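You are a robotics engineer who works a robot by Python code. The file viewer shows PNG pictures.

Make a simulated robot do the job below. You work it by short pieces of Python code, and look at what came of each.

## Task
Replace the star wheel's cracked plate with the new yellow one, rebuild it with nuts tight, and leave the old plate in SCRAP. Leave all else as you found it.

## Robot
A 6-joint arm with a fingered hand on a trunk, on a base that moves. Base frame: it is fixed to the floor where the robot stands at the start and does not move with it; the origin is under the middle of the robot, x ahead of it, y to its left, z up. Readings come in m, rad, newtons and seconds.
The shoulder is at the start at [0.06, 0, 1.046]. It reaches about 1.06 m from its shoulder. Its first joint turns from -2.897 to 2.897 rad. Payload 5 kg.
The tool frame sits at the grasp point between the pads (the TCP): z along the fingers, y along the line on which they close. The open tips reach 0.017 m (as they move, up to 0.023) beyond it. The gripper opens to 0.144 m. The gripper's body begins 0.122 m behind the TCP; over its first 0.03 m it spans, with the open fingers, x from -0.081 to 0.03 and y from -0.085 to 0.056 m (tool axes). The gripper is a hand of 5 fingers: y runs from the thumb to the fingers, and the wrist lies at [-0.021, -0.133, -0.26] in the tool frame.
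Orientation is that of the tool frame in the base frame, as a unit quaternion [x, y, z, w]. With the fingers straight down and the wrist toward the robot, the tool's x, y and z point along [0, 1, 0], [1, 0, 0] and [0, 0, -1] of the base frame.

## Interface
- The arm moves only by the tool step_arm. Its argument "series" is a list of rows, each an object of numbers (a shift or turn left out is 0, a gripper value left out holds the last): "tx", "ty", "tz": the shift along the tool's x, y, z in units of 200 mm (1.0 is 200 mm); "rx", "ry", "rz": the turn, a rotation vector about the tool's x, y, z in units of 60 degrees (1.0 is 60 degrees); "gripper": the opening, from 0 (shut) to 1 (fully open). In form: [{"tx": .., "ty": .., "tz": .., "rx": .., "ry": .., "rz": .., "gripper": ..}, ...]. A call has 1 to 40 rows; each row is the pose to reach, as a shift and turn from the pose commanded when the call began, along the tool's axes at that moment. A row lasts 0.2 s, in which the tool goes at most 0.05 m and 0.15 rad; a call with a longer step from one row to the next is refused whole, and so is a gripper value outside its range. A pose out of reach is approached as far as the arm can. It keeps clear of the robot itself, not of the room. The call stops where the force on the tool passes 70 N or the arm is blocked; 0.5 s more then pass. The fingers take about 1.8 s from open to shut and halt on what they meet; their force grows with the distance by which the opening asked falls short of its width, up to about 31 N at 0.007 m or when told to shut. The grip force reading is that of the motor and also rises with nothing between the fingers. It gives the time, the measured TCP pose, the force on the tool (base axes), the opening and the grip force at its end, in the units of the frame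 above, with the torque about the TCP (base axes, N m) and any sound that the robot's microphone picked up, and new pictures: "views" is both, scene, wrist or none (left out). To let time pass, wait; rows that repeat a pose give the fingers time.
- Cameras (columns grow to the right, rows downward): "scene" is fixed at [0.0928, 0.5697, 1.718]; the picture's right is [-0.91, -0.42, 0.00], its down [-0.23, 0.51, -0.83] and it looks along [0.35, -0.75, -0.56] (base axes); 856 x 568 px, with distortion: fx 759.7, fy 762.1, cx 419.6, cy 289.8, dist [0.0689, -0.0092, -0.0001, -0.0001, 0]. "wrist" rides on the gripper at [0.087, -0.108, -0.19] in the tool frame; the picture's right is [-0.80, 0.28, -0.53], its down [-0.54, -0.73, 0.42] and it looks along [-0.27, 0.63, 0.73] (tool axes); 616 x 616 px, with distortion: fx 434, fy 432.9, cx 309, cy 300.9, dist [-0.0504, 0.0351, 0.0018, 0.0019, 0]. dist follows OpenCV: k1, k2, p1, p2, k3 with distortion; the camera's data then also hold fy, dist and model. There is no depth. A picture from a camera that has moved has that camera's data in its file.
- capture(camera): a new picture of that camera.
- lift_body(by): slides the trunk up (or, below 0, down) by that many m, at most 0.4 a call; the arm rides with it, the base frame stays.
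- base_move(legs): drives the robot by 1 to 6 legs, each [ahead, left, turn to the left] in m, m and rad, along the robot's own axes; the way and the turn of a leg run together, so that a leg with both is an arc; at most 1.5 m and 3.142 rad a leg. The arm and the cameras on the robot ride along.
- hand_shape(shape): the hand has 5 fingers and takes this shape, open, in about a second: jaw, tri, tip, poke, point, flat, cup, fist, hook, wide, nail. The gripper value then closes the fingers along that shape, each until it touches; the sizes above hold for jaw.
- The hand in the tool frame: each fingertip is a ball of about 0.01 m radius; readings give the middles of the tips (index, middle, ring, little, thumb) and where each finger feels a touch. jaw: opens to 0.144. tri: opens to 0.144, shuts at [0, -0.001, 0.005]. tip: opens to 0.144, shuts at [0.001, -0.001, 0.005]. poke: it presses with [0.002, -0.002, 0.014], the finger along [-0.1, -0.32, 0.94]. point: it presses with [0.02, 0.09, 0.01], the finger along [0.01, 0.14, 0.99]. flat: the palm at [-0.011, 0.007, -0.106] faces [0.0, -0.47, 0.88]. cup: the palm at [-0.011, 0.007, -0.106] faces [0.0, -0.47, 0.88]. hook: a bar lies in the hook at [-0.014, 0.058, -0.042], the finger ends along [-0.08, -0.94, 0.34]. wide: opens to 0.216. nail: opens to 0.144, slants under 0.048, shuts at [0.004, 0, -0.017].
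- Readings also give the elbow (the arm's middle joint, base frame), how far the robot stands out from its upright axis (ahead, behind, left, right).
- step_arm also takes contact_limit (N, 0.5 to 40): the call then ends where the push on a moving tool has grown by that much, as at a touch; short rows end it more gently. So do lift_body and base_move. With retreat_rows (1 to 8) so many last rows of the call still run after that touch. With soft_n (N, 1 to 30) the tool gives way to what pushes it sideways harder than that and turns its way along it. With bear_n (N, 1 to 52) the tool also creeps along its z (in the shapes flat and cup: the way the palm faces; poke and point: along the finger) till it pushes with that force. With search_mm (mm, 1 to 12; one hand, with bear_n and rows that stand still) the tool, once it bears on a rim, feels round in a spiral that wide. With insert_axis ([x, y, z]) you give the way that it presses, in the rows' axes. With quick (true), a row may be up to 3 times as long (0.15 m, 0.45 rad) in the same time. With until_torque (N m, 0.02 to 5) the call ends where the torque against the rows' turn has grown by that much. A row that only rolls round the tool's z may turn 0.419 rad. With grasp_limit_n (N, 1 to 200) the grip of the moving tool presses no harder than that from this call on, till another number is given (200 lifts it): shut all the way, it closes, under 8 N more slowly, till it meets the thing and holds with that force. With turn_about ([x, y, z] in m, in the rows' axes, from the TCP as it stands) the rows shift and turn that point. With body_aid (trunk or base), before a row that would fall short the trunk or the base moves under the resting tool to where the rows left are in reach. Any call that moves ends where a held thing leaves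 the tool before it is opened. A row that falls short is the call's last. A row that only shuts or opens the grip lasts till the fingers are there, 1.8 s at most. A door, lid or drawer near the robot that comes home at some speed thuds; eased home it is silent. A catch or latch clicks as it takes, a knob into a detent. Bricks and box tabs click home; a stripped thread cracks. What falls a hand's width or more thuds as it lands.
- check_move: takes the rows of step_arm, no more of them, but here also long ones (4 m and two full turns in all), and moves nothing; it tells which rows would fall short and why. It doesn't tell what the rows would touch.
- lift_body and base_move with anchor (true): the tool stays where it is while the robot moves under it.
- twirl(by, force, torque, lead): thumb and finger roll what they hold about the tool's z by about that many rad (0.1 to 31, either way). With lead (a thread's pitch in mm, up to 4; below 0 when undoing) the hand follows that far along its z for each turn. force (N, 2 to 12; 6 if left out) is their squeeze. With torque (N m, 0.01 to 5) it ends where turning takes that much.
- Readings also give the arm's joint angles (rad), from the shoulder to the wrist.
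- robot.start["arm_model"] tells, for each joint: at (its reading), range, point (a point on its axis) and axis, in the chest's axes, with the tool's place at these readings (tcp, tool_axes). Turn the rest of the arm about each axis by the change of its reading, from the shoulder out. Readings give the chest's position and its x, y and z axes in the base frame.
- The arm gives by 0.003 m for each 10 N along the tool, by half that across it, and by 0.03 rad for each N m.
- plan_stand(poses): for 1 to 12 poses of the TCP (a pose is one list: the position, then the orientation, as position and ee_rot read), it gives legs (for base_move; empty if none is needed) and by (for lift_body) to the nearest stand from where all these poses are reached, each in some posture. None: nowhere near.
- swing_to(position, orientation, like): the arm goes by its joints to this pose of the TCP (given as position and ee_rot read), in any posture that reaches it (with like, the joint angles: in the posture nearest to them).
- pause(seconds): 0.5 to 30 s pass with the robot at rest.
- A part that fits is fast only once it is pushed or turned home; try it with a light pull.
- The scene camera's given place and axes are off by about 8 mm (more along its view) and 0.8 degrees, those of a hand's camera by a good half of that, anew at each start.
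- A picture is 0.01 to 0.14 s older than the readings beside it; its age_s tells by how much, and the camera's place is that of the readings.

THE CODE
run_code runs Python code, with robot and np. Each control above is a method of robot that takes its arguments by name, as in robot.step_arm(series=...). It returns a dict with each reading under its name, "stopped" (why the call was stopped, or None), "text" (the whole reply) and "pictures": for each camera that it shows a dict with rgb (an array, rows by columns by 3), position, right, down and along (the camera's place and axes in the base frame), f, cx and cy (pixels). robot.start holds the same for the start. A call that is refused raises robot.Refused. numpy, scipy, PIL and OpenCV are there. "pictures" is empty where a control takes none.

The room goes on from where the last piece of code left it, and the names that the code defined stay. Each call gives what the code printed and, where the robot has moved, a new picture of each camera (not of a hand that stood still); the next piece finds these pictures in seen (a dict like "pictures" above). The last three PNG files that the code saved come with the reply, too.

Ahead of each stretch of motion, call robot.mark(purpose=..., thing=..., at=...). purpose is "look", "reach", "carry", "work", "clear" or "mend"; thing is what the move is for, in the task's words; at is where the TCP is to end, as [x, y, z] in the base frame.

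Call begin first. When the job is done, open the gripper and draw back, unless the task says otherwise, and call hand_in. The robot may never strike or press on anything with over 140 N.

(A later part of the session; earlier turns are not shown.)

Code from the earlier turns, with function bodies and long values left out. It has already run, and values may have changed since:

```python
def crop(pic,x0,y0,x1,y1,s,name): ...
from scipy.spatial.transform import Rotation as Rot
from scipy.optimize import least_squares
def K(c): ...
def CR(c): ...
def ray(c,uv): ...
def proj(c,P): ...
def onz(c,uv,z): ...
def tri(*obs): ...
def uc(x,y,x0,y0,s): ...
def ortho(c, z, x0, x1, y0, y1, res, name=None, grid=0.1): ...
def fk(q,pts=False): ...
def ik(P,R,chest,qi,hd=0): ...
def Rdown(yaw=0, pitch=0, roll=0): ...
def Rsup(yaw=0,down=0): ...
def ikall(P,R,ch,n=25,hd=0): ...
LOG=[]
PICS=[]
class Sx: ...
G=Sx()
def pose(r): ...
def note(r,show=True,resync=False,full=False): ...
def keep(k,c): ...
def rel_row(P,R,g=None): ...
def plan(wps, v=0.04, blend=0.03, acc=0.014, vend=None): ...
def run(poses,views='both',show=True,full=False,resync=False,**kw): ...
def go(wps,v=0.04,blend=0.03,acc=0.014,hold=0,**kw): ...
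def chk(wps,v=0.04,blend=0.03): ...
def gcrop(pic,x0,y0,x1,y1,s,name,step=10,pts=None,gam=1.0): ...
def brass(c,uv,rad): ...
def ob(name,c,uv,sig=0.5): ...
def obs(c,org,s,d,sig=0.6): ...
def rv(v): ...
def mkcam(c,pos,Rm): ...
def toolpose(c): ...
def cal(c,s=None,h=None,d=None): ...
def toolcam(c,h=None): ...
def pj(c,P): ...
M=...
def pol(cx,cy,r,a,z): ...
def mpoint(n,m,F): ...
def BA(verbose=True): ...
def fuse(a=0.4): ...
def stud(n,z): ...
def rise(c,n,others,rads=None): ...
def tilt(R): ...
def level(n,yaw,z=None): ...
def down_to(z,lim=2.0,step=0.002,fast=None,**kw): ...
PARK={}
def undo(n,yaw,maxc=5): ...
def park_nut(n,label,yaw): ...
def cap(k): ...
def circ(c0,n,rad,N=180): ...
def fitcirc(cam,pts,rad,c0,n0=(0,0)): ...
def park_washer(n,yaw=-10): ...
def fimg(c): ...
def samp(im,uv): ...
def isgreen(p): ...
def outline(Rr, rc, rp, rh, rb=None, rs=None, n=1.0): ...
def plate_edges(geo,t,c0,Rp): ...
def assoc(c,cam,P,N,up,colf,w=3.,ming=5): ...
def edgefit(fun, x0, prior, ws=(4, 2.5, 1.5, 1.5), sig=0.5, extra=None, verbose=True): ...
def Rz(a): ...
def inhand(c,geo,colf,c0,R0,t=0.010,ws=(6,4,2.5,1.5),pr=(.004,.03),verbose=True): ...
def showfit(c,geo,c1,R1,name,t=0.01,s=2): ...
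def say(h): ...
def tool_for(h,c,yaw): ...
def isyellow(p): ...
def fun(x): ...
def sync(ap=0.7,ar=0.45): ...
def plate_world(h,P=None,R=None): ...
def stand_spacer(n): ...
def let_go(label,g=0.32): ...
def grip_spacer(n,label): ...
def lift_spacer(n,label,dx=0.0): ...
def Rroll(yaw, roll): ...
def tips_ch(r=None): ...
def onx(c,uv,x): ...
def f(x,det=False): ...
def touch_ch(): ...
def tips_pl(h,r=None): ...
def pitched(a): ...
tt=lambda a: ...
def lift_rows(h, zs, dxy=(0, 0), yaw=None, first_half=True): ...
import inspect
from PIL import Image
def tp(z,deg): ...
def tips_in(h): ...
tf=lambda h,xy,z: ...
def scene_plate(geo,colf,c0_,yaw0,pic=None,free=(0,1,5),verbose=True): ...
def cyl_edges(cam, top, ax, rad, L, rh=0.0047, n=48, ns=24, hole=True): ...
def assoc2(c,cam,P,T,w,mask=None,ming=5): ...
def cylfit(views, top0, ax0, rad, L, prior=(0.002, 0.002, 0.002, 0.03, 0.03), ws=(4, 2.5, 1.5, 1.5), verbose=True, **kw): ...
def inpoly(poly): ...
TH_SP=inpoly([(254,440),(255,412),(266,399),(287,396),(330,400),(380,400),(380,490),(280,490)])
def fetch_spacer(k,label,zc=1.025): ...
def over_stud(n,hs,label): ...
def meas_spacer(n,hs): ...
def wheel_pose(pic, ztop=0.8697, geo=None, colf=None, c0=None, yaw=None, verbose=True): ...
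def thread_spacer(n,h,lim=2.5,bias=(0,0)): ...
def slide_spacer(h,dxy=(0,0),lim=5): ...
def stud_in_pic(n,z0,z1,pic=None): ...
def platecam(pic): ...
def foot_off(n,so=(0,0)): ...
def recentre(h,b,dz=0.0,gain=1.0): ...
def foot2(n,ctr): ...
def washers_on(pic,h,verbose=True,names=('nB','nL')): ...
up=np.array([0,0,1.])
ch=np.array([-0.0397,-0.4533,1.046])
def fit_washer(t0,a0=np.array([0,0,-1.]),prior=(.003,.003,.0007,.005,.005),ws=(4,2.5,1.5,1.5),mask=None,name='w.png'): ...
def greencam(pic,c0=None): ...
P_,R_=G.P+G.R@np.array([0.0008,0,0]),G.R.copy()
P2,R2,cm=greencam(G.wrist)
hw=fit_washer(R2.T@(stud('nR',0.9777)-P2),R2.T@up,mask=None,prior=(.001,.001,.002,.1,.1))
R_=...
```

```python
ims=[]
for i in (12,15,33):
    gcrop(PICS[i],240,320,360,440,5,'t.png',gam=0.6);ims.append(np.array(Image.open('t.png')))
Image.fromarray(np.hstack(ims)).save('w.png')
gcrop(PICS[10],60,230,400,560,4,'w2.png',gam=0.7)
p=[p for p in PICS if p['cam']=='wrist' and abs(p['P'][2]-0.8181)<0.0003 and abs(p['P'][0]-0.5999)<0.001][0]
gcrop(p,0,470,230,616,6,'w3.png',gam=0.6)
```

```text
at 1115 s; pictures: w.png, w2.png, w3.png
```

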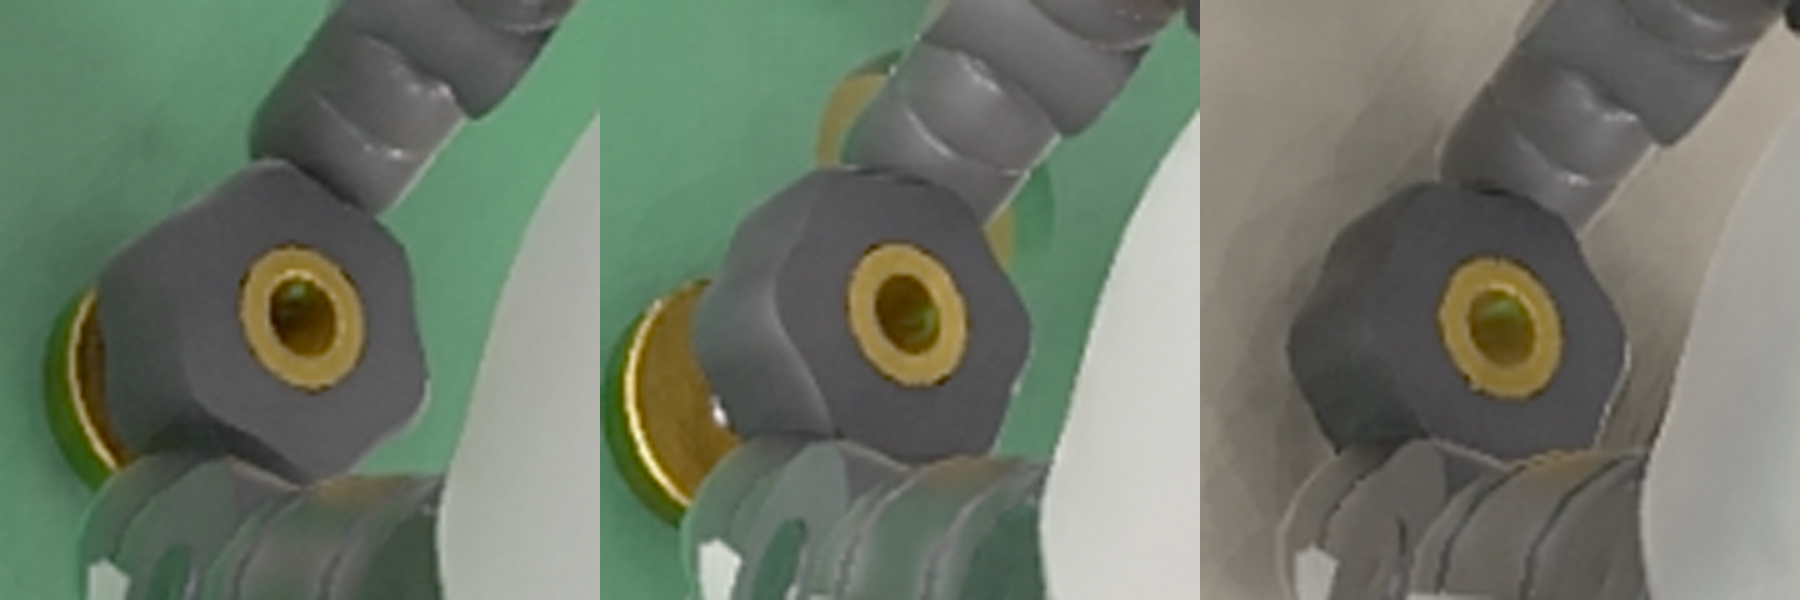

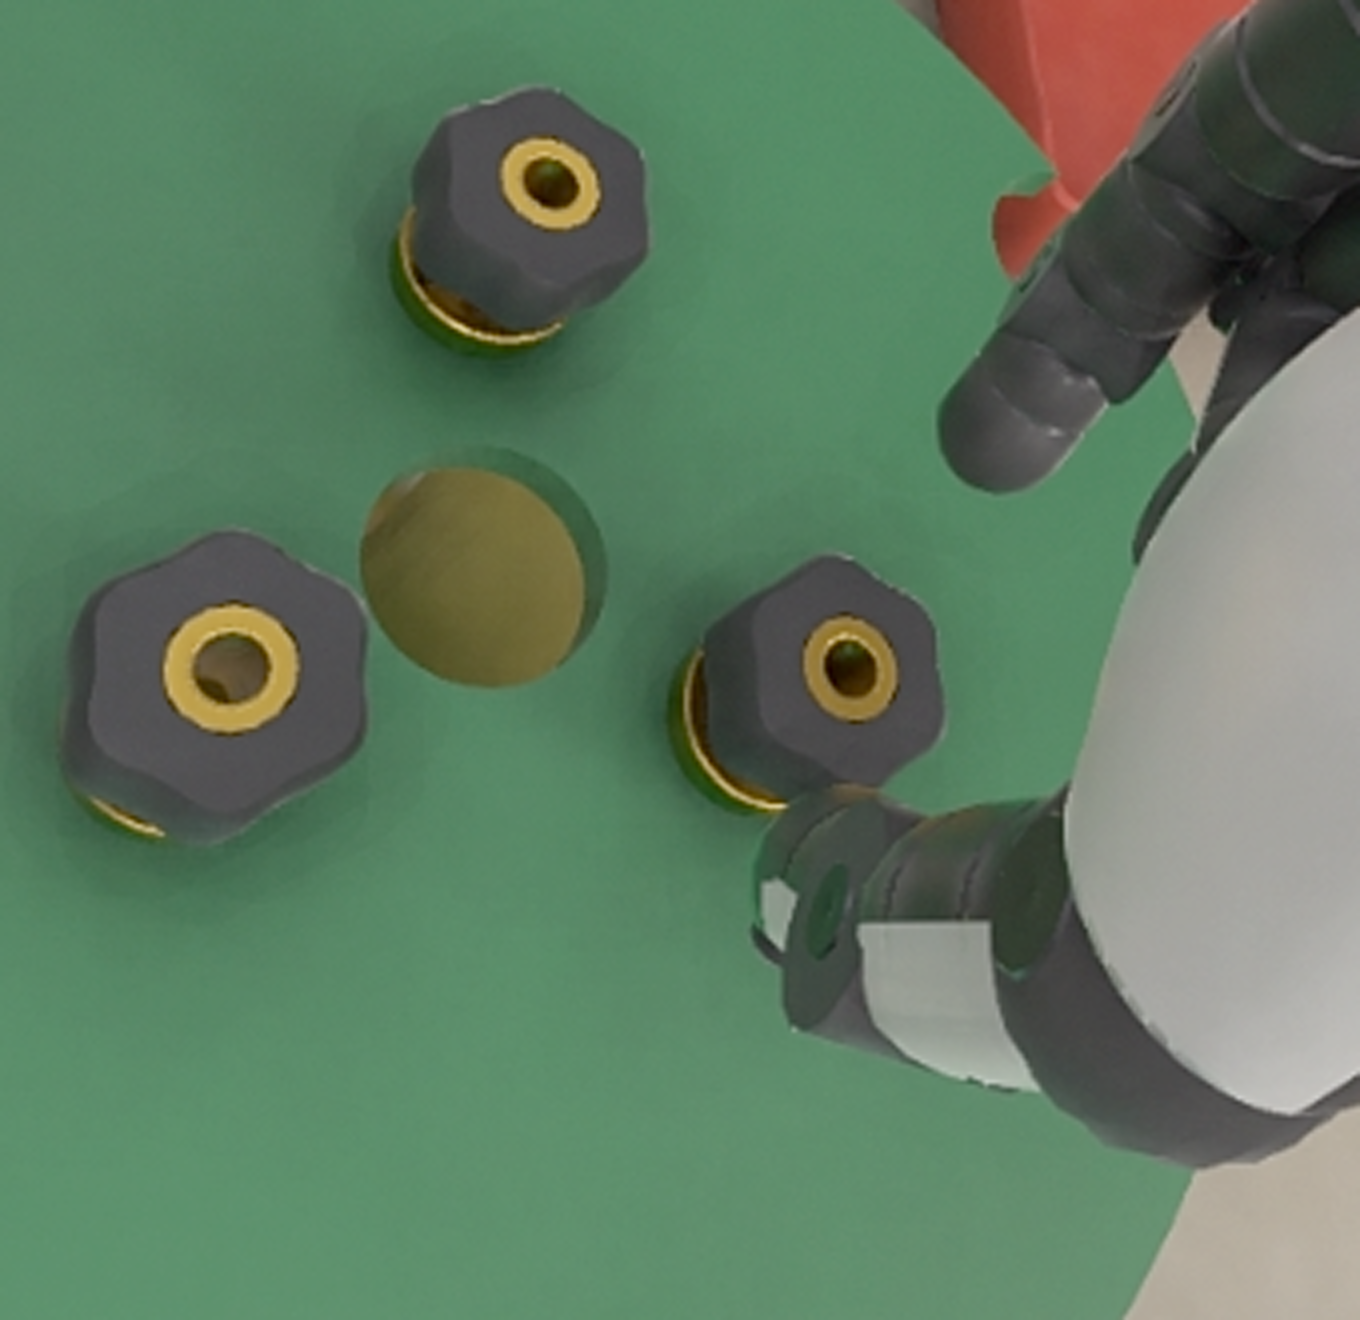

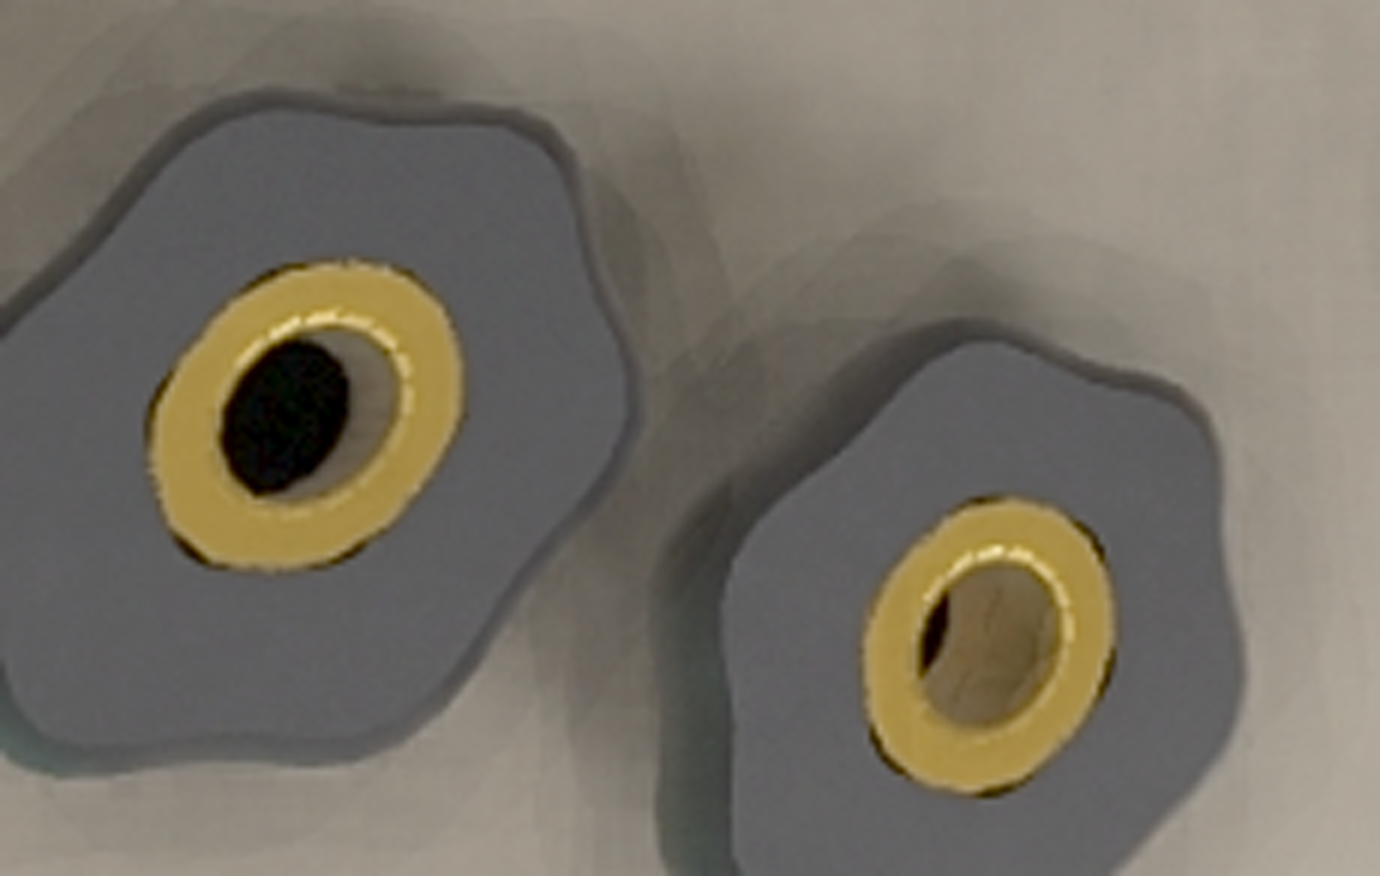

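```python
ND=dict(r0=0.0162,a=0.0010,zt=0.001,zb=0.016,rb=0.0075,rh=0.0042)
def nut_edges(cam,top,Rn,d=None,n=72):
    d=ND if d is None else d;t=np.linspace(0,2*np.pi,n,endpoint=False);cs=np.c_[np.cos(t),np.sin(t),0*t];tn=np.c_[-np.sin(t),np.cos(t),0*t]
    r=d['r0']+d['a']*np.cos(6*t);dr=-6*d['a']*np.sin(6*t);O=cs*r[:,None];T=tn*r[:,None]+cs*dr[:,None];T/=np.linalg.norm(T,axis=1)[:,None]
    P=np.r_[O-[0,0,d['zt']],O-[0,0,d['zb']],cs[::2]*d['rb'],cs[::3]*d['rh']];TT=np.r_[T,T,tn[::2],tn[::3]]
    P=top+P@Rn.T;TT=TT@Rn.T
    v=cam['position']-P[:n];v/=np.linalg.norm(v,axis=1)[:,None];f=((cs@Rn.T)*v).sum(1);ml=np.abs(f).max()
    ok=np.r_[f<-0.3*ml,f>0.3*ml,np.ones(len(P)-2*n,bool)]
    return P,TT,ok
def nutfit(views,top0,R0,prior=(.002,.002,.002,.03,.03,.3),ws=(4,2.5,1.5,1.5),dims=(),verbose=True):
    pr=np.r_[prior,[.002]*len(dims)];x=np.zeros(len(pr))
    def mod(x): return top0+x[:3],rv(np.r_[x[3:5],0])@R0@Rz(x[5]),dict(ND,**{k:ND[k]+v for k,v in zip(dims,x[6:])})
    for w in ws:
        A=[]
        for c,cam,m in views:
            P,T,ok=nut_edges(cam,*mod(x));ii=np.where(ok)[0];a=assoc2(c,cam,P[ii],T[ii],w,m,ming=4);A.append((ii[a[0]],)+a[1:])
        def f(x):
            r=np.concatenate([((pj(cam,nut_edges(cam,*mod(x))[0][a[0]])-a[1])*a[2]).sum(1)*a[3]/0.5 for (c,cam,m),a in zip(views,A)])
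            return np.r_[np.sign(r)*np.sqrt(np.log1p(r*r)),x/pr]
        so=least_squares(f,x,x_scale=pr,max_nfev=25);x=so.x
    sd=np.sqrt(np.diag(np.linalg.inv(so.jac.T@so.jac)));t_,R_,d=mod(x);rms=np.sqrt(np.mean(so.fun**2))*.5
    if verbose: print('n',[len(a[0]) for a in A],'rms %.3f'%rms,'top',np.round(t_*1e3,2),'axis',np.round(R_[:,2],3),'lobe deg %.1f'%(np.degrees(np.arctan2(R_[1,0],R_[0,0]))%60),'sd',np.round(sd[:6]*1e3,2),{k:round(d[k]*1e3,2) for k in dims})
    return t_,R_,d,rms
def shownut(p,cam,t_,R_,name,d=None,half=55,s=8):
    P,T,ok=nut_edges(cam,t_,R_,d);u=pj(cam,t_)[0].astype(int);u=np.clip(u,half,616-half)
    gcrop(p,u[0]-half,u[1]-half,u[0]+half,u[1]+half,s,name,pts=pj(cam,P[ok]),gam=0.6);return np.array(Image.open(name))
p=PICS[10];cm=cal(p);ims=[];ds=[]
for n in('nL','nB','nR'):
    t_,R_,d,_=nutfit([(p,cm,None)],stud(n,1.002),Rz(M['th']),prior=(.001,.001,.0003,.001,.001,.1),dims=('r0','a','zt','zb','rb','rh'));ds.append(d);ims.append(shownut(p,cm,t_,R_,'t.png',d,50,5))
Image.fromarray(np.hstack(ims)).save('w.png')
```

```text
n [112] rms 0.244 top [ 647.94 -474.19 1002.  ] axis [0. 0. 1.] lobe deg 55.6 sd [ 0.08  0.07  0.3   1.    1.   13.5 ] {'r0': np.float64(16.75), 'a': np.float64(0.9), 'zt': np.float64(2.51), 'zb': np.float64(17.57), 'rb': np.float64(7.38), 'rh': np.float64(4.3)}
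n [111] rms 0.249 top [ 716.83 -520.47 1001.98] axis [-0. -0.  1.] lobe deg 56.1 sd [ 0.18  0.13  0.29  1.    1.   18.85] {'r0': np.float64(15.48), 'a': np.float64(0.74), 'zt': np.float64(0.12), 'zb': np.float64(20.16), 'rb': np.float64(7.34), 'rh': np.float64(4.21)}
n [112] rms 0.256 top [ 642.35 -556.87 1001.98] axis [0. 0. 1.] lobe deg 56.1 sd [ 0.08  0.18  0.29  1.    1.   22.61] {'r0': np.float64(16.63), 'a': np.float64(0.59), 'zt': np.float64(1.96), 'zb': np.float64(18.3), 'rb': np.float64(7.38), 'rh': np.float64(4.19)}
at 1115 s; pictures: t.png, w.png
```

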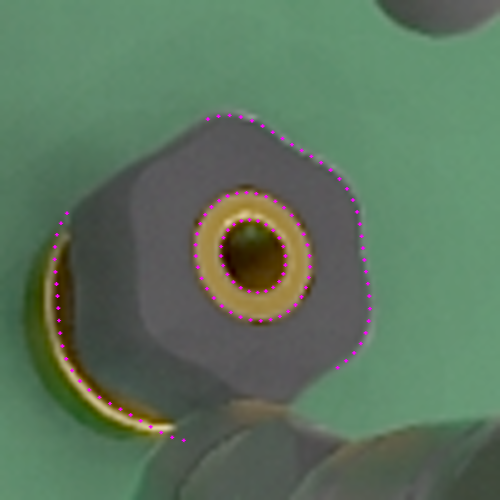

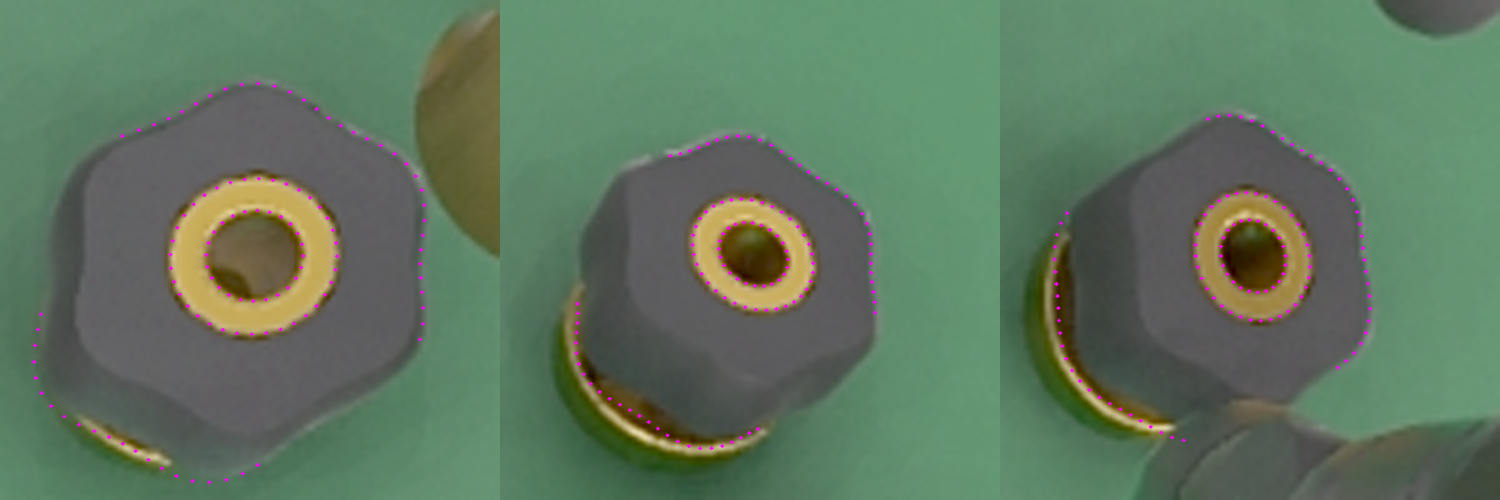

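```python
ND.update(r0=0.0164,a=0.0009,zt=0.0016,zb=0.0145,rb=0.00738,rh=0.00422)
def best_phase(views,top0,prior,Rb=np.eye(3),**kw):
    c=[nutfit(views,top0,Rb@Rz(np.radians(ph)),prior=prior,ws=(4,2.5),verbose=False) for ph in (0,15,30,45)]
    b=min(c,key=lambda v:v[3]);return nutfit(views,b[0],b[1],prior=prior,ws=(2,1.5,1.5),**kw)
NP={};ims=[]
pw=[p for p in PICS if p['cam']=='wrist' and abs(p['P'][2]-0.8181)<0.0003 and abs(p['P'][0]-0.5999)<0.001][0]
sc=cap('scene')
for n,ids in(('nR',[54,pw['id']]),('nL',[54,pw['id'],33]),('nB',[53,33,54])):
    vs=[]
    for i in ids:
        u=pj(cal(PICS[i]),np.r_[PARK[n][:2],0.824])[0]
        if 0<u[0]<616 and 0<u[1]<616: vs.append((PICS[i],cal(PICS[i]),TH_SP if i==33 else None))
    vs.append((sc,cal(sc),None))
    t_,R_,d,_=best_phase(vs,np.r_[PARK[n][:2]+[-0.001,0],0.8245],(.002,.002,.001,.001,.001,.3),dims=('r0','a','zt','zb'));NP[n]=(t_,R_)
    ims.append(shownut(vs[0][0],vs[0][1],t_,R_,'t.png',d,55,5))
Image.fromarray(np.hstack(ims)).save('w.png')
ims=[]
for i,n in((19,'nR'),(26,'nL'),(33,'nB')):
    p=PICS[i];cm=cal(p);t_,R_,d,_=nutfit([(p,cm,TH_SP)],*NP[n],prior=(.002,.002,.0003,.001,.001,.1),dims=('zb',));ims.append(shownut(p,cm,t_,R_,'t.png',d,55,5))
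Image.fromarray(np.hstack(ims)).save('w2.png')
gcrop(sc,485,260,530,305,20,'s.png',pts=np.concatenate([pj(cal(sc),(lambda e:e[0][e[2]])(nut_edges(cal(sc),*NP[n]))) for n in NP]),gam=0.6)
```

```text
n [114, 102, 104] rms 0.410 top [ 504.26 -753.31  821.02] axis [0. 0. 1.] lobe deg 29.0 sd [0.04 0.05 0.18 0.99 0.99 7.12] {'r0': np.float64(17.07), 'a': np.float64(0.98), 'zt': np.float64(2.48), 'zb': np.float64(14.24)}
n [110, 104, 0, 97] rms 0.407 top [ 506.1  -711.42  821.16] axis [0. 0. 1.] lobe deg 43.2 sd [0.03 0.03 0.2  0.99 0.99 6.21] {'r0': np.float64(17.08), 'a': np.float64(1.06), 'zt': np.float64(3.27), 'zb': np.float64(14.71)}
n [92, 118] rms 0.418 top [ 505.44 -665.92  824.26] axis [ 0. -0.  1.] lobe deg 47.9 sd [ 0.18  0.19  0.35  1.    1.   27.31] {'r0': np.float64(15.76), 'a': np.float64(0.68), 'zt': np.float64(1.06), 'zb': np.float64(16.99)}
n [98] rms 0.245 top [ 504.56 -756.01  821.22] axis [-0.  0.  1.] lobe deg 26.7 sd [ 0.1   0.2   0.28  0.99  1.   18.25] {'zb': np.float64(16.18)}
n [92] rms 0.245 top [ 507.3  -712.69  821.35] axis [0. 0. 1.] lobe deg 40.0 sd [ 0.16  0.16  0.29  1.    1.   21.  ] {'zb': np.float64(15.93)}
n [90] rms 0.265 top [ 505.45 -665.97  824.06] axis [ 0.    -0.001  1.   ] lobe deg 47.6 sd [ 0.17  0.16  0.29  1.    1.   19.35] {'zb': np.float64(15.06)}
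at 1115 s; pictures: t.png, w2.png, s.png
```

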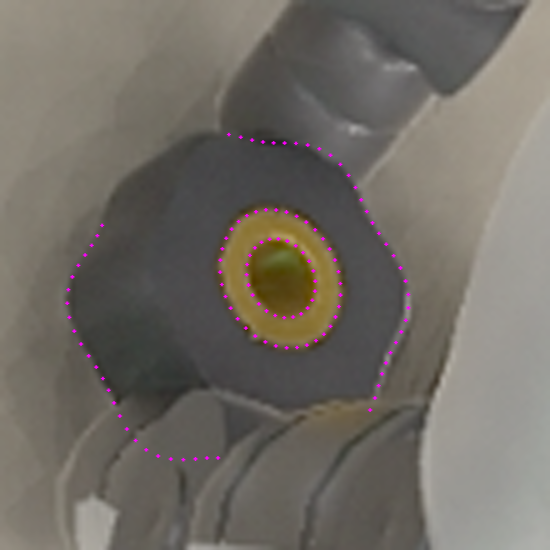

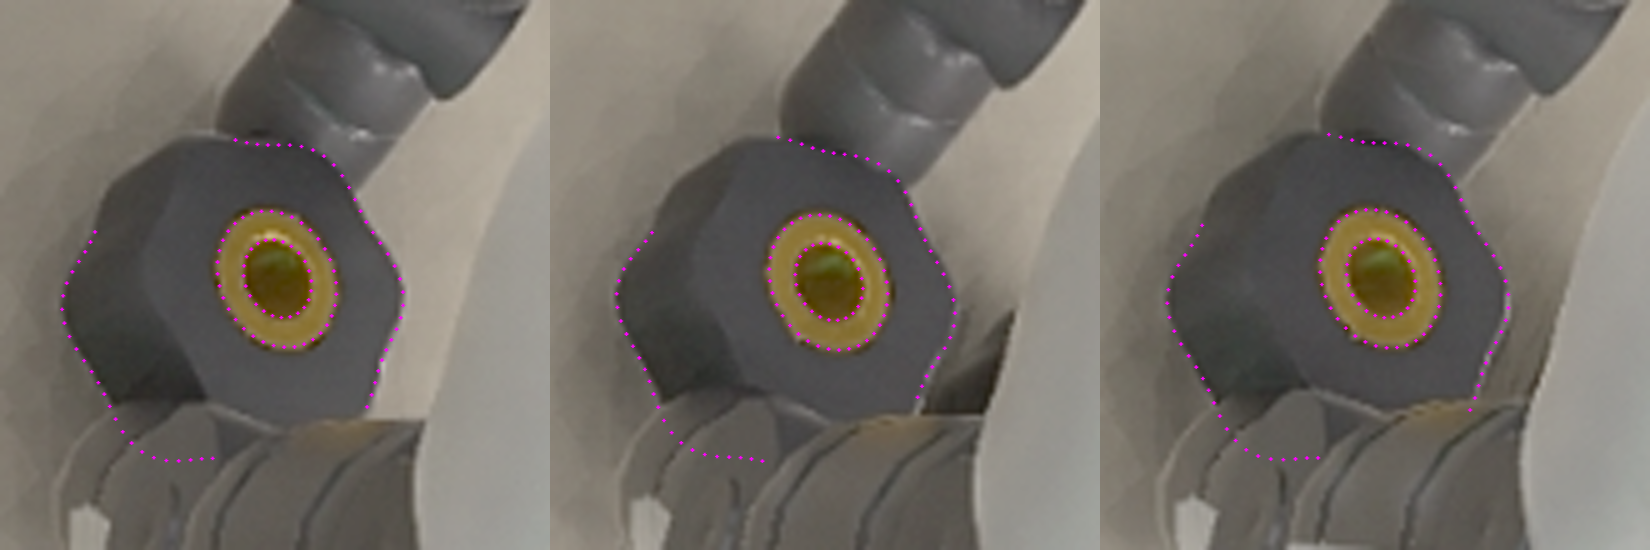

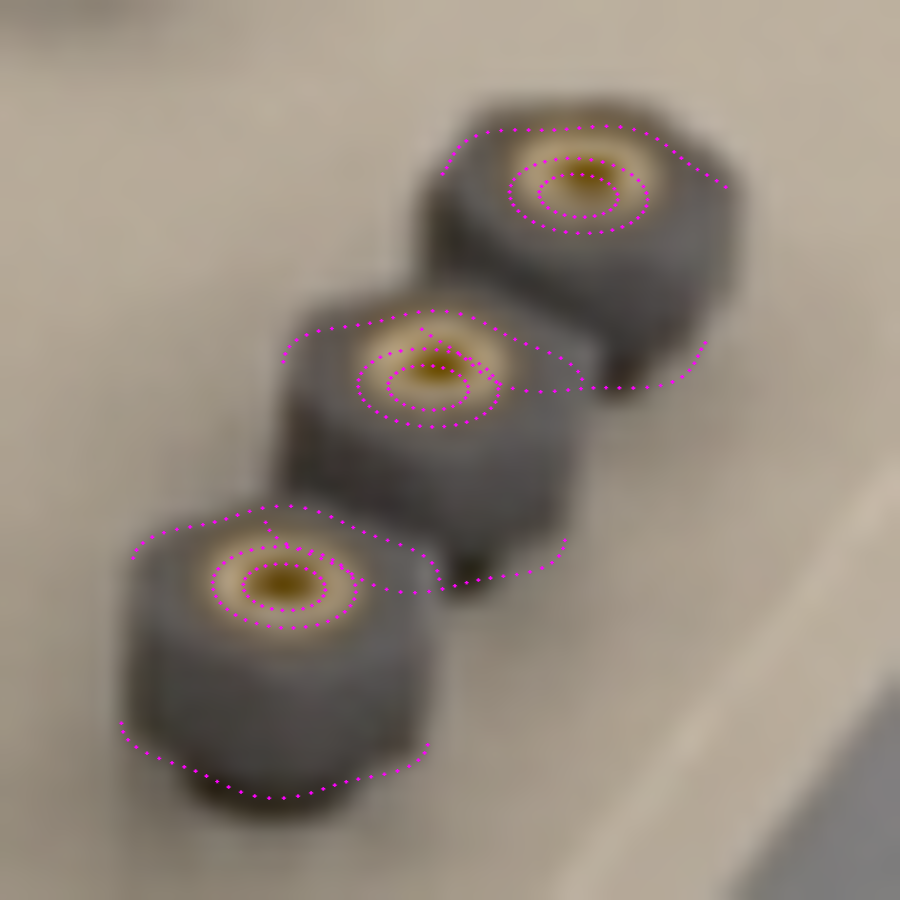

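```python
for i in (6,11,12,13,20,21,22,28,29,30): print(i,LOG[i].get('touch'),np.array(LOG[i]['fingertips'])[[0,4]].tolist())
for n,yw_ in(('nB',-42),('nB',-8),('nB',17),('nL',11),('nL',-10),('nR',-2)):
    qq,e_=ik(np.r_[NP[n][0][:2],0.822],Rdown(yw_),ch,np.array(LOG[30]['joint angles']));print(n,yw_,np.round(qq,2),round(e_,4))
for n in('nB','nL','nR'):
    qq=np.array(LOG[25]['joint angles']);print(n)
    for yw_ in (-34,-4,26,56,86):
        qq,e_=ik(stud(n,1.002),Rdown(yw_),ch,qq);print('  ',yw_,np.round(qq,2),round(e_,4))
    qq=np.array(LOG[25]['joint angles'])
    for yw_ in (-64,-94,-124,-154):
        qq,e_=ik(stud(n,1.002),Rdown(yw_),ch,qq);print('  ',yw_,np.round(qq,2),round(e_,4))
```

```text
6 [[0.0, 0.0178, 0.006], None, None, None, [0.0008, -0.0181, 0.0033]] [[-0.0002, 0.0265, 0.006], [0.0007, -0.0269, 0.0032]]
11 [[0.001, 0.0165, 0.0041], None, None, None, [-0.0008, -0.0165, 0.0042]] [[-0.0005, 0.0239, 0.0061], [-0.0005, -0.0244, 0.0043]]
12 [[0.0009, 0.0149, 0.0057], None, None, None, [-0.0005, -0.0164, 0.0039]] [[-0.0005, 0.0239, 0.0061], [0.0007, -0.0249, 0.0039]]
13 [[0.0004, 0.0152, 0.0056], None, None, None, [-0.0006, -0.0155, 0.0034]] [[-0.0005, 0.0239, 0.0061], [-0.0003, -0.0258, 0.0043]]
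20 [[0.0005, 0.0162, 0.0061], None, None, None, [-0.0007, -0.0155, 0.0037]] [[0.0001, 0.0242, 0.0064], [-0.0003, -0.0241, 0.0043]]
21 [[0.001, 0.0157, 0.0058], None, None, None, [-0.0009, -0.0165, 0.0042]] [[0.0001, 0.0242, 0.0064], [0.0001, -0.0255, 0.0042]]
22 [[0.0012, 0.0165, 0.0049], None, None, None, [-0.0016, -0.0161, 0.0035]] [[-0.0002, 0.0235, 0.0053], [0.0001, -0.0255, 0.0042]]
28 [[0.0005, 0.0146, 0.0059], None, None, None, [0.0003, -0.0163, 0.0056]] [[0.0011, 0.0234, 0.006], [-0.0005, -0.0253, 0.0048]]
29 [[0.0007, 0.0154, 0.0064], None, None, None, [-0.0004, -0.0164, 0.0054]] [[-0.0002, 0.0234, 0.0055], [-0.0005, -0.0253, 0.0048]]
30 [[0.0021, 0.0156, 0.0055], None, None, None, [-0.0001, -0.0164, 0.0045]] [[-0.0002, 0.0234, 0.0055], [-0.0005, -0.0253, 0.0048]]
nB -42 [ 0.36  0.22  0.    2.27  1.84 -0.26 -1.41] 0.0
nB -8 [ 0.55  0.25  0.    2.22  1.24  0.29 -1.71] 0.0
nB 17 [ 0.64  0.34  0.    2.08  0.91  0.68 -2.01] 0.0
nL 11 [ 0.71  0.38  0.    2.03  0.9   0.66 -1.95] 0.0
nL -10 [ 0.63  0.3   0.    2.15  1.14  0.33 -1.67] 0.0
nR -2 [ 0.74  0.38  0.    2.02  0.97  0.52 -1.79] 0.0
nB
   -34 [ 0.02  0.4   0.    1.5  -0.73  0.87  0.63] 0.0
   -4 [ 0.14  0.38  0.    1.53 -0.1   0.69 -0.3 ] 0.0
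   26 [ 0.24  0.48  0.    1.37  0.29  0.98 -1.24] 0.0
   56 [ 0.29  0.69  0.    1.05  0.22  1.49 -1.86] 0.0
   86 [ 0.28  1.15  0.    0.26 -0.19  2.31 -2.48] 0.0
   -64 [-0.07  0.53  0.    1.3  -1.04  1.33  1.05] 0.0
   -94 [-0.1   0.77  0.    0.91 -1.25  1.92  1.16] 0.0
   -124 [-0.07  1.15  0.    0.26 -1.87  2.86  0.74] 0.0132
   -154 [-0.02  1.03  0.    0.47 -1.62  2.86  1.29] 0.0585
nL
   -34 [-0.07  0.21  0.    1.76 -0.81  0.85  0.8 ] 0.0
   -4 [ 0.07  0.18  0.    1.8  -0.15  0.6  -0.15] 0.0
   26 [ 0.19  0.27  0.    1.68  0.35  0.86 -1.21] 0.0
   56 [ 0.25  0.44  0.    1.44  0.31  1.32 -1.86] 0.0
   86 [ 0.24  0.66  0.    1.1   0.06  1.84 -2.4 ] 0.0
   -64 [-0.16  0.35  0.    1.57 -1.06  1.32  1.19] 0.0
   -94 [-0.18  0.55  0.    1.27 -1.2   1.83  1.34] 0.0
   -124 [-0.15  0.79  0.    0.88 -1.42  2.43  1.32] 0.0
   -154 [-0.08  0.89  0.    0.73 -1.56  2.86  1.4 ] 0.0237
nR
   -34 [ 0.1   0.2   0.    1.77 -0.69  0.75  0.62] 0.0
   -4 [ 0.24  0.2   0.    1.77  0.03  0.63 -0.46] 0.0
   26 [ 0.34  0.31  0.    1.62  0.37  0.97 -1.4 ] 0.0
   56 [ 0.38  0.5   0.    1.35  0.26  1.45 -1.99] 0.0
   86 [ 0.36  0.73  0.    0.98 -0.04  1.99 -2.55] 0.0
   -64 [-0.01  0.31  0.    1.62 -1.02  1.2   1.11] 0.0
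   -94 [-0.05  0.5   0.    1.35 -1.17  1.7   1.31] 0.0
   -124 [-0.03  0.74  0.    0.98 -1.35  2.27  1.34] 0.0
   -154 [ 0.04  0.9   0.    0.7  -1.63  2.86  1.27] 0.0155
at 1115 s; pictures: none, as the robot has not moved
```

```python
for n in('nR','nL','nB'):
  for z in (0.999,):
    for seq in ((-34,-94),(-34,26,86)):
        rows=[rel_row(stud(n,1.03),Rdown(-34)),rel_row(stud(n,z),Rdown(-34))]
        for a,b in zip(seq,seq[1:]):
            for y_ in np.linspace(a,b,7)[1:]: rows.append(rel_row(stud(n,z),Rdown(y_)))
        print(n,z,seq,robot.check_move(series=rows)['text'].split('fingertips')[0][:420])
```

```text
nR 0.999 (-34, -94) every row is in reach

nR 0.999 (-34, 26, 86) every row is in reach

nL 0.999 (-34, -94) every row is in reach

nL 0.999 (-34, 26, 86) every row is in reach

nB 0.999 (-34, -94) every row is in reach

nB 0.999 (-34, 26, 86) every row is in reach
at 1115 s; pictures: scene, wrist
```

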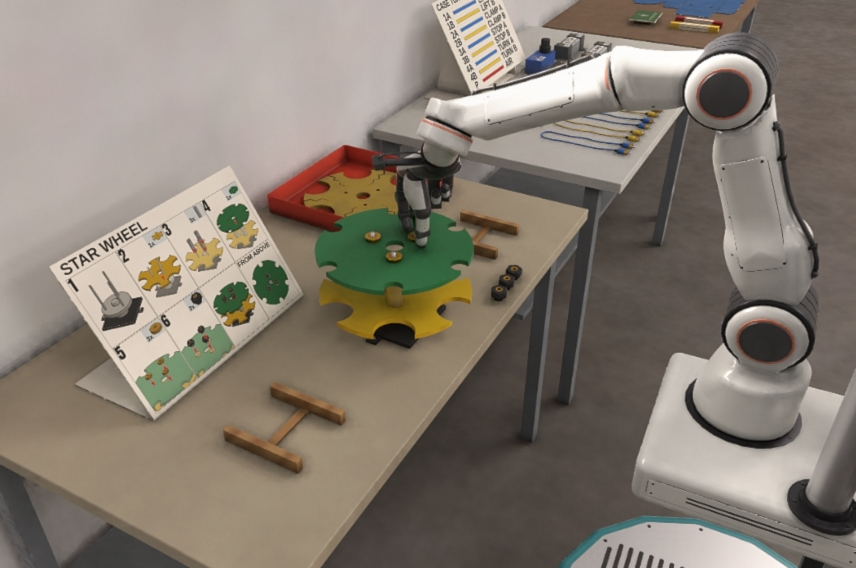

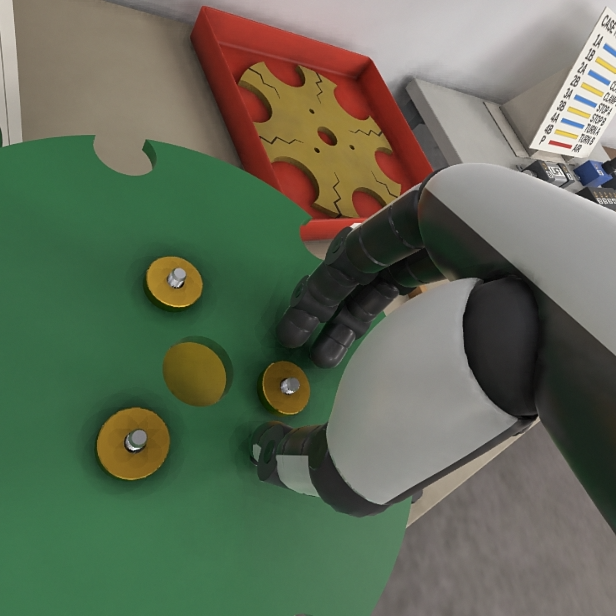

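```python
ND.update(r0=0.0164,a=0.0009,zt=0.0016,zb=0.0152);NH=0.0242
NT=np.array([0.0002,-0.0004,-0.0022]);FLIP=np.diag([1.,-1,-1])
def above_nut(n,yaw,label,first=False):
    R=Rdown(yaw);top=np.r_[NP[n][0][:2],0.8237];P=top-R@NT
    robot.mark(purpose='reach',thing=label,at=[float(v) for v in P])
    P0=G.P.copy();wps=[]
    if not first: wps=[(np.r_[P0[:2],1.03],G.R,G.g),(np.r_[P0[:2],1.05],G.R,G.g)]
    wps+=[(np.r_[P[:2],1.04],R,0.34),(P+[0,0,0.03],R,0.34)]
    r=go(wps,v=0.045,blend=0.04,hold=1);sync()
    t_,R_,d,_=nutfit([(G.wrist,toolcam(G.wrist),None)],G.Ra.T@(top-G.Pa),G.Ra.T@NP[n][1],prior=(.003,.003,.0006,.004,.004,.15))
    shownut(G.wrist,toolcam(G.wrist),t_,R_,'w.png')
    Rw=G.Ra@R_;ph=(np.degrees(np.arctan2(Rw[1,0],Rw[0,0]))-yaw+30)%60-30;print('lobe minus yaw',round(ph,1),'to go',np.round((t_-NT)*1e3,1))
    return t_,R_
G.P,G.R=G.Pa.copy(),G.Ra.copy();P0=G.P.copy()
r=go([(P0+[0,0,0.025],G.R),(P0+[-0.03,-0.025,0.05],Rdown(-40))],v=0.03,views=None)
r=robot.hand_shape(shape='tip');note(r);G.g=1.0
hn=above_nut('nB',-11,'first nut',first=True)
```

```text
t1116.5 P [ 0.6107 -0.5816  1.0372] dP(mm) [-0.5 -1.  -0.6] dR(mrad) [-4.5  0.1  1. ] F [-0.7, -0.3, 0.8] T [-0.01, -0.04, -0.01] op 0.0435 gf 0.0 stop None
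    {"joints allow a turn about the tool's z of": [1.745, -2.443]}
t1117.4 P [ 0.6106 -0.5817  1.0373] dP(mm) [-0.6 -1.1 -0.5] dR(mrad) [-6.3 -0.7  3.6] F [0.1, 0.5, 0.4] T [0.02, 0.01, -0.01] op 0.1357 gf 0.1 stop None
t1121.3 P [ 0.507  -0.6674  0.8505] dP(mm) [ 1.2 -1.2 -1. ] dR(mrad) [-3.1 -2.5  0.7] F [0.1, 0.7, 0.6] T [-0.02, -0.03, 0.02] op 0.0475 gf 0.0 stop None
    {"joints allow a turn about the tool's z of": [0.0, -1.92]}
n [114] rms 0.239 top [ 0.5  -1.99 26.99] axis [-0.001  0.001 -1.   ] lobe deg 31.4 sd [ 0.16  0.21  0.42  3.67  3.74 15.41] {}
lobe minus yaw -1.3 to go [ 0.3 -1.6 29.2]
at 1121 s; pictures: scene, wrist, w.png
```

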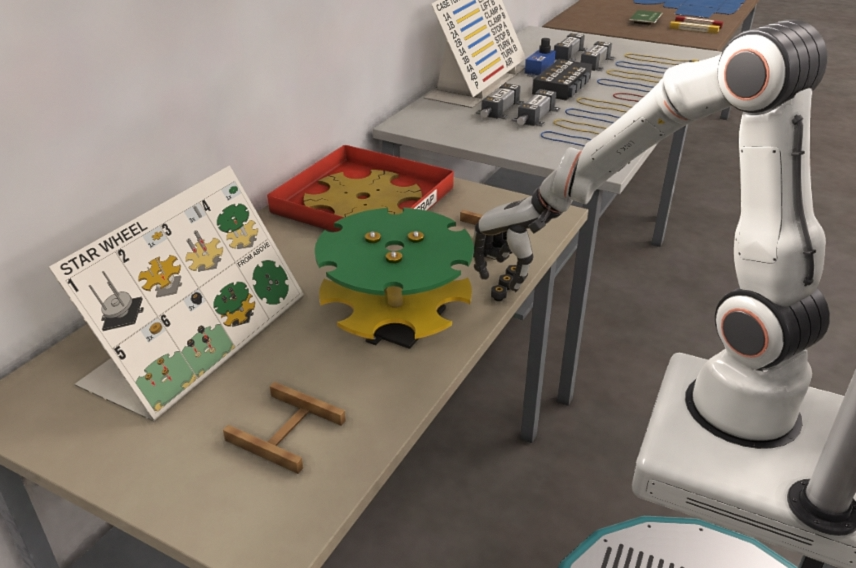

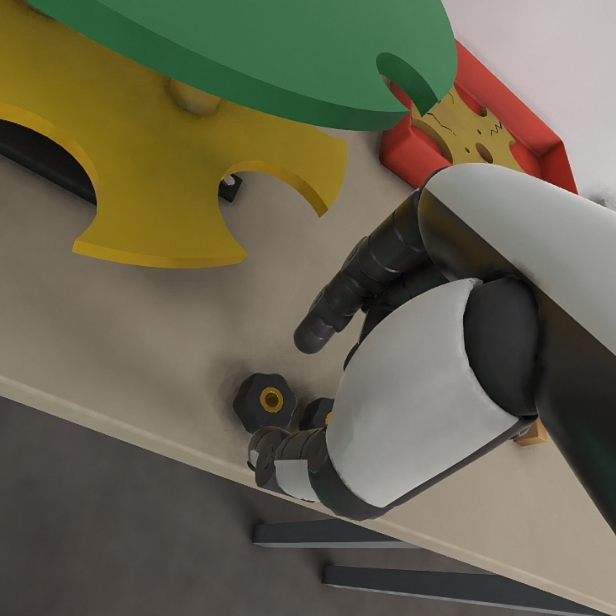

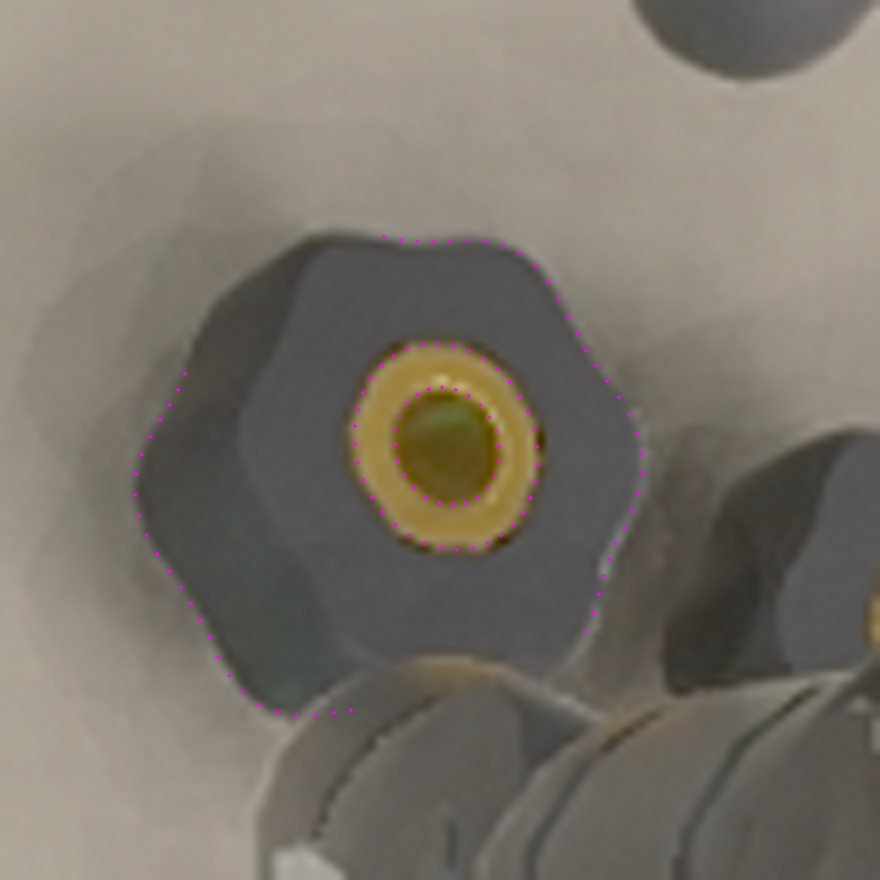

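```python
TH_N=inpoly([(250,450),(252,415),(266,403),(290,404),(330,406),(380,400),(380,490),(280,490)])
IX_N=inpoly([(286,320),(284,352),(296,356),(318,372),(345,340),(330,310)])
MN=lambda u:TH_N(u)&IX_N(u)
def grip_nut(hn):
    d_=G.Ra@(hn[0]-NT);Pa_=G.P.copy();Rn=G.R.copy()
    r=run([(Pa_+d_*[min(1,2.5*a),min(1,2.5*a),a],Rn) for a in (0.16,0.33,0.5,0.67,0.82,0.93,1.0)],contact_limit=3,views=None);sync()
    if r['stopped']: return None
    r=run([(G.P,G.R,0.0),(G.P,G.R),(G.P,G.R)],grasp_limit_n=7);sync()
    t0=NT.copy();t0[2]=(G.Ra.T@(np.r_[G.Pa[:2],0.8237]-G.Pa))[2]
    t_,R_,d,_=nutfit([(G.wrist,toolcam(G.wrist),MN)],t0,hn[1],prior=(.002,.002,.0005,.01,.01,.15))
    return t_,R_
def nut_state(n,hn,name='w.png',pz=.0004):
    p=G.wrist;t_,R_,d,_=nutfit([(p,toolcam(p),MN)],hn[0],hn[1],prior=(.002,.002,pz,.03,.03,.15),ws=(3,2,1.5))
    shownut(p,toolcam(p),t_,R_,name)
    P2,R2,cm=greencam(p);b=t_-NH*R_[:,2]
    print('foot by pose',np.round((G.Pa+G.Ra@b-stud(n,0.985))*1e3,2),'by plate',np.round((P2+R2@b-stud(n,0.985))*1e3,2),'axis',np.round(R2@R_[:,2],3))
    return (t_,R_),P2,R2
def carry_nut(n,hn,yaw,label):
    R=Rdown(yaw);b=hn[0]-NH*hn[1][:,2];P=stud(n,0.989)-R@b
    robot.mark(purpose='carry',thing=label,at=[float(v) for v in P-[0,0,0.006]])
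    P0=G.P.copy()
    wps=[(P0+[0,0,0.01],G.R),(np.r_[P0[:2],1.0],G.R),(np.r_[P0[:2]+0.15*(P-P0)[:2],1.05],G.R),(P+[0,0,0.025],R),(P,R)]
    r=go(wps,v=0.035,acc=0.009,blend=0.035,hold=1);sync()
    return nut_state(n,hn)
hn=grip_nut(hn)
if hn is not None and G.r['grip_force']>4:
    hn,P2,R2=carry_nut('nB',hn,72,'first nut')
```

```text
t1123.1 P [ 0.5058 -0.6653  0.8216] dP(mm) [ 0.7  1.  -0.1] dR(mrad) [-1.9 -1.6 -0.3] F [0.1, 0.3, 0.1] T [0.03, -0.02, -0.03] op 0.0475 gf 0.0 stop None
    {"joints allow a turn about the tool's z of": [0.175, -1.92]}
t1124.8 P [ 0.5057 -0.6653  0.8218] dP(mm) [0.1 0.3 0.2] dR(mrad) [ 0.2 -2.4 -0.2] F [1.2, -0.2, 0.1] T [0.01, 0.01, -0.01] op 0.0273 gf 6.7 stop None
    {'mean force': [0.05, 0.25, 0.14], 'touch': [[0.0003, 0.0151, 0.0062], None, None, None, [0.0005, -0.016, 0.0043]], "joints allow a turn about the tool's z of": [0.175, -1.92]}
n [92] rms 0.221 top [-0.32 -0.82 -1.51] axis [-0.001  0.001 -1.   ] lobe deg 29.4 sd [ 0.18  0.23  0.4   7.62  7.24 23.11] {}
t1130.6 P [ 0.7165 -0.5199  1.012 ] dP(mm) [-0.6 -0.1  0.3] dR(mrad) [-3.6  2.6  2.9] F [0.0, 0.3, 0.1] T [-0.01, 0.02, -0.01] op 0.0273 gf 7.0 stop None
    {'touch': [[0.0009, 0.015, 0.0061], None, None, None, [0.0005, -0.0163, 0.0041]], "joints allow a turn about the tool's z of": [3.142, -0.175]}
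n [92] rms 0.161 top [-0.28 -0.64 -1.57] axis [-0.004  0.003 -1.   ] lobe deg 28.5 sd [ 0.16  0.21  0.36 11.27  9.4  21.25] {}
green seen at [-0.46  0.04 -0.06] rot [-0.9 -0.9 -1.7]
foot by pose [-1.18  0.07  3.21] by plate [-0.7   0.08  3.22] axis [0.009 0.003 1.   ]
at 1131 s; pictures: scene, wrist, w.png
```

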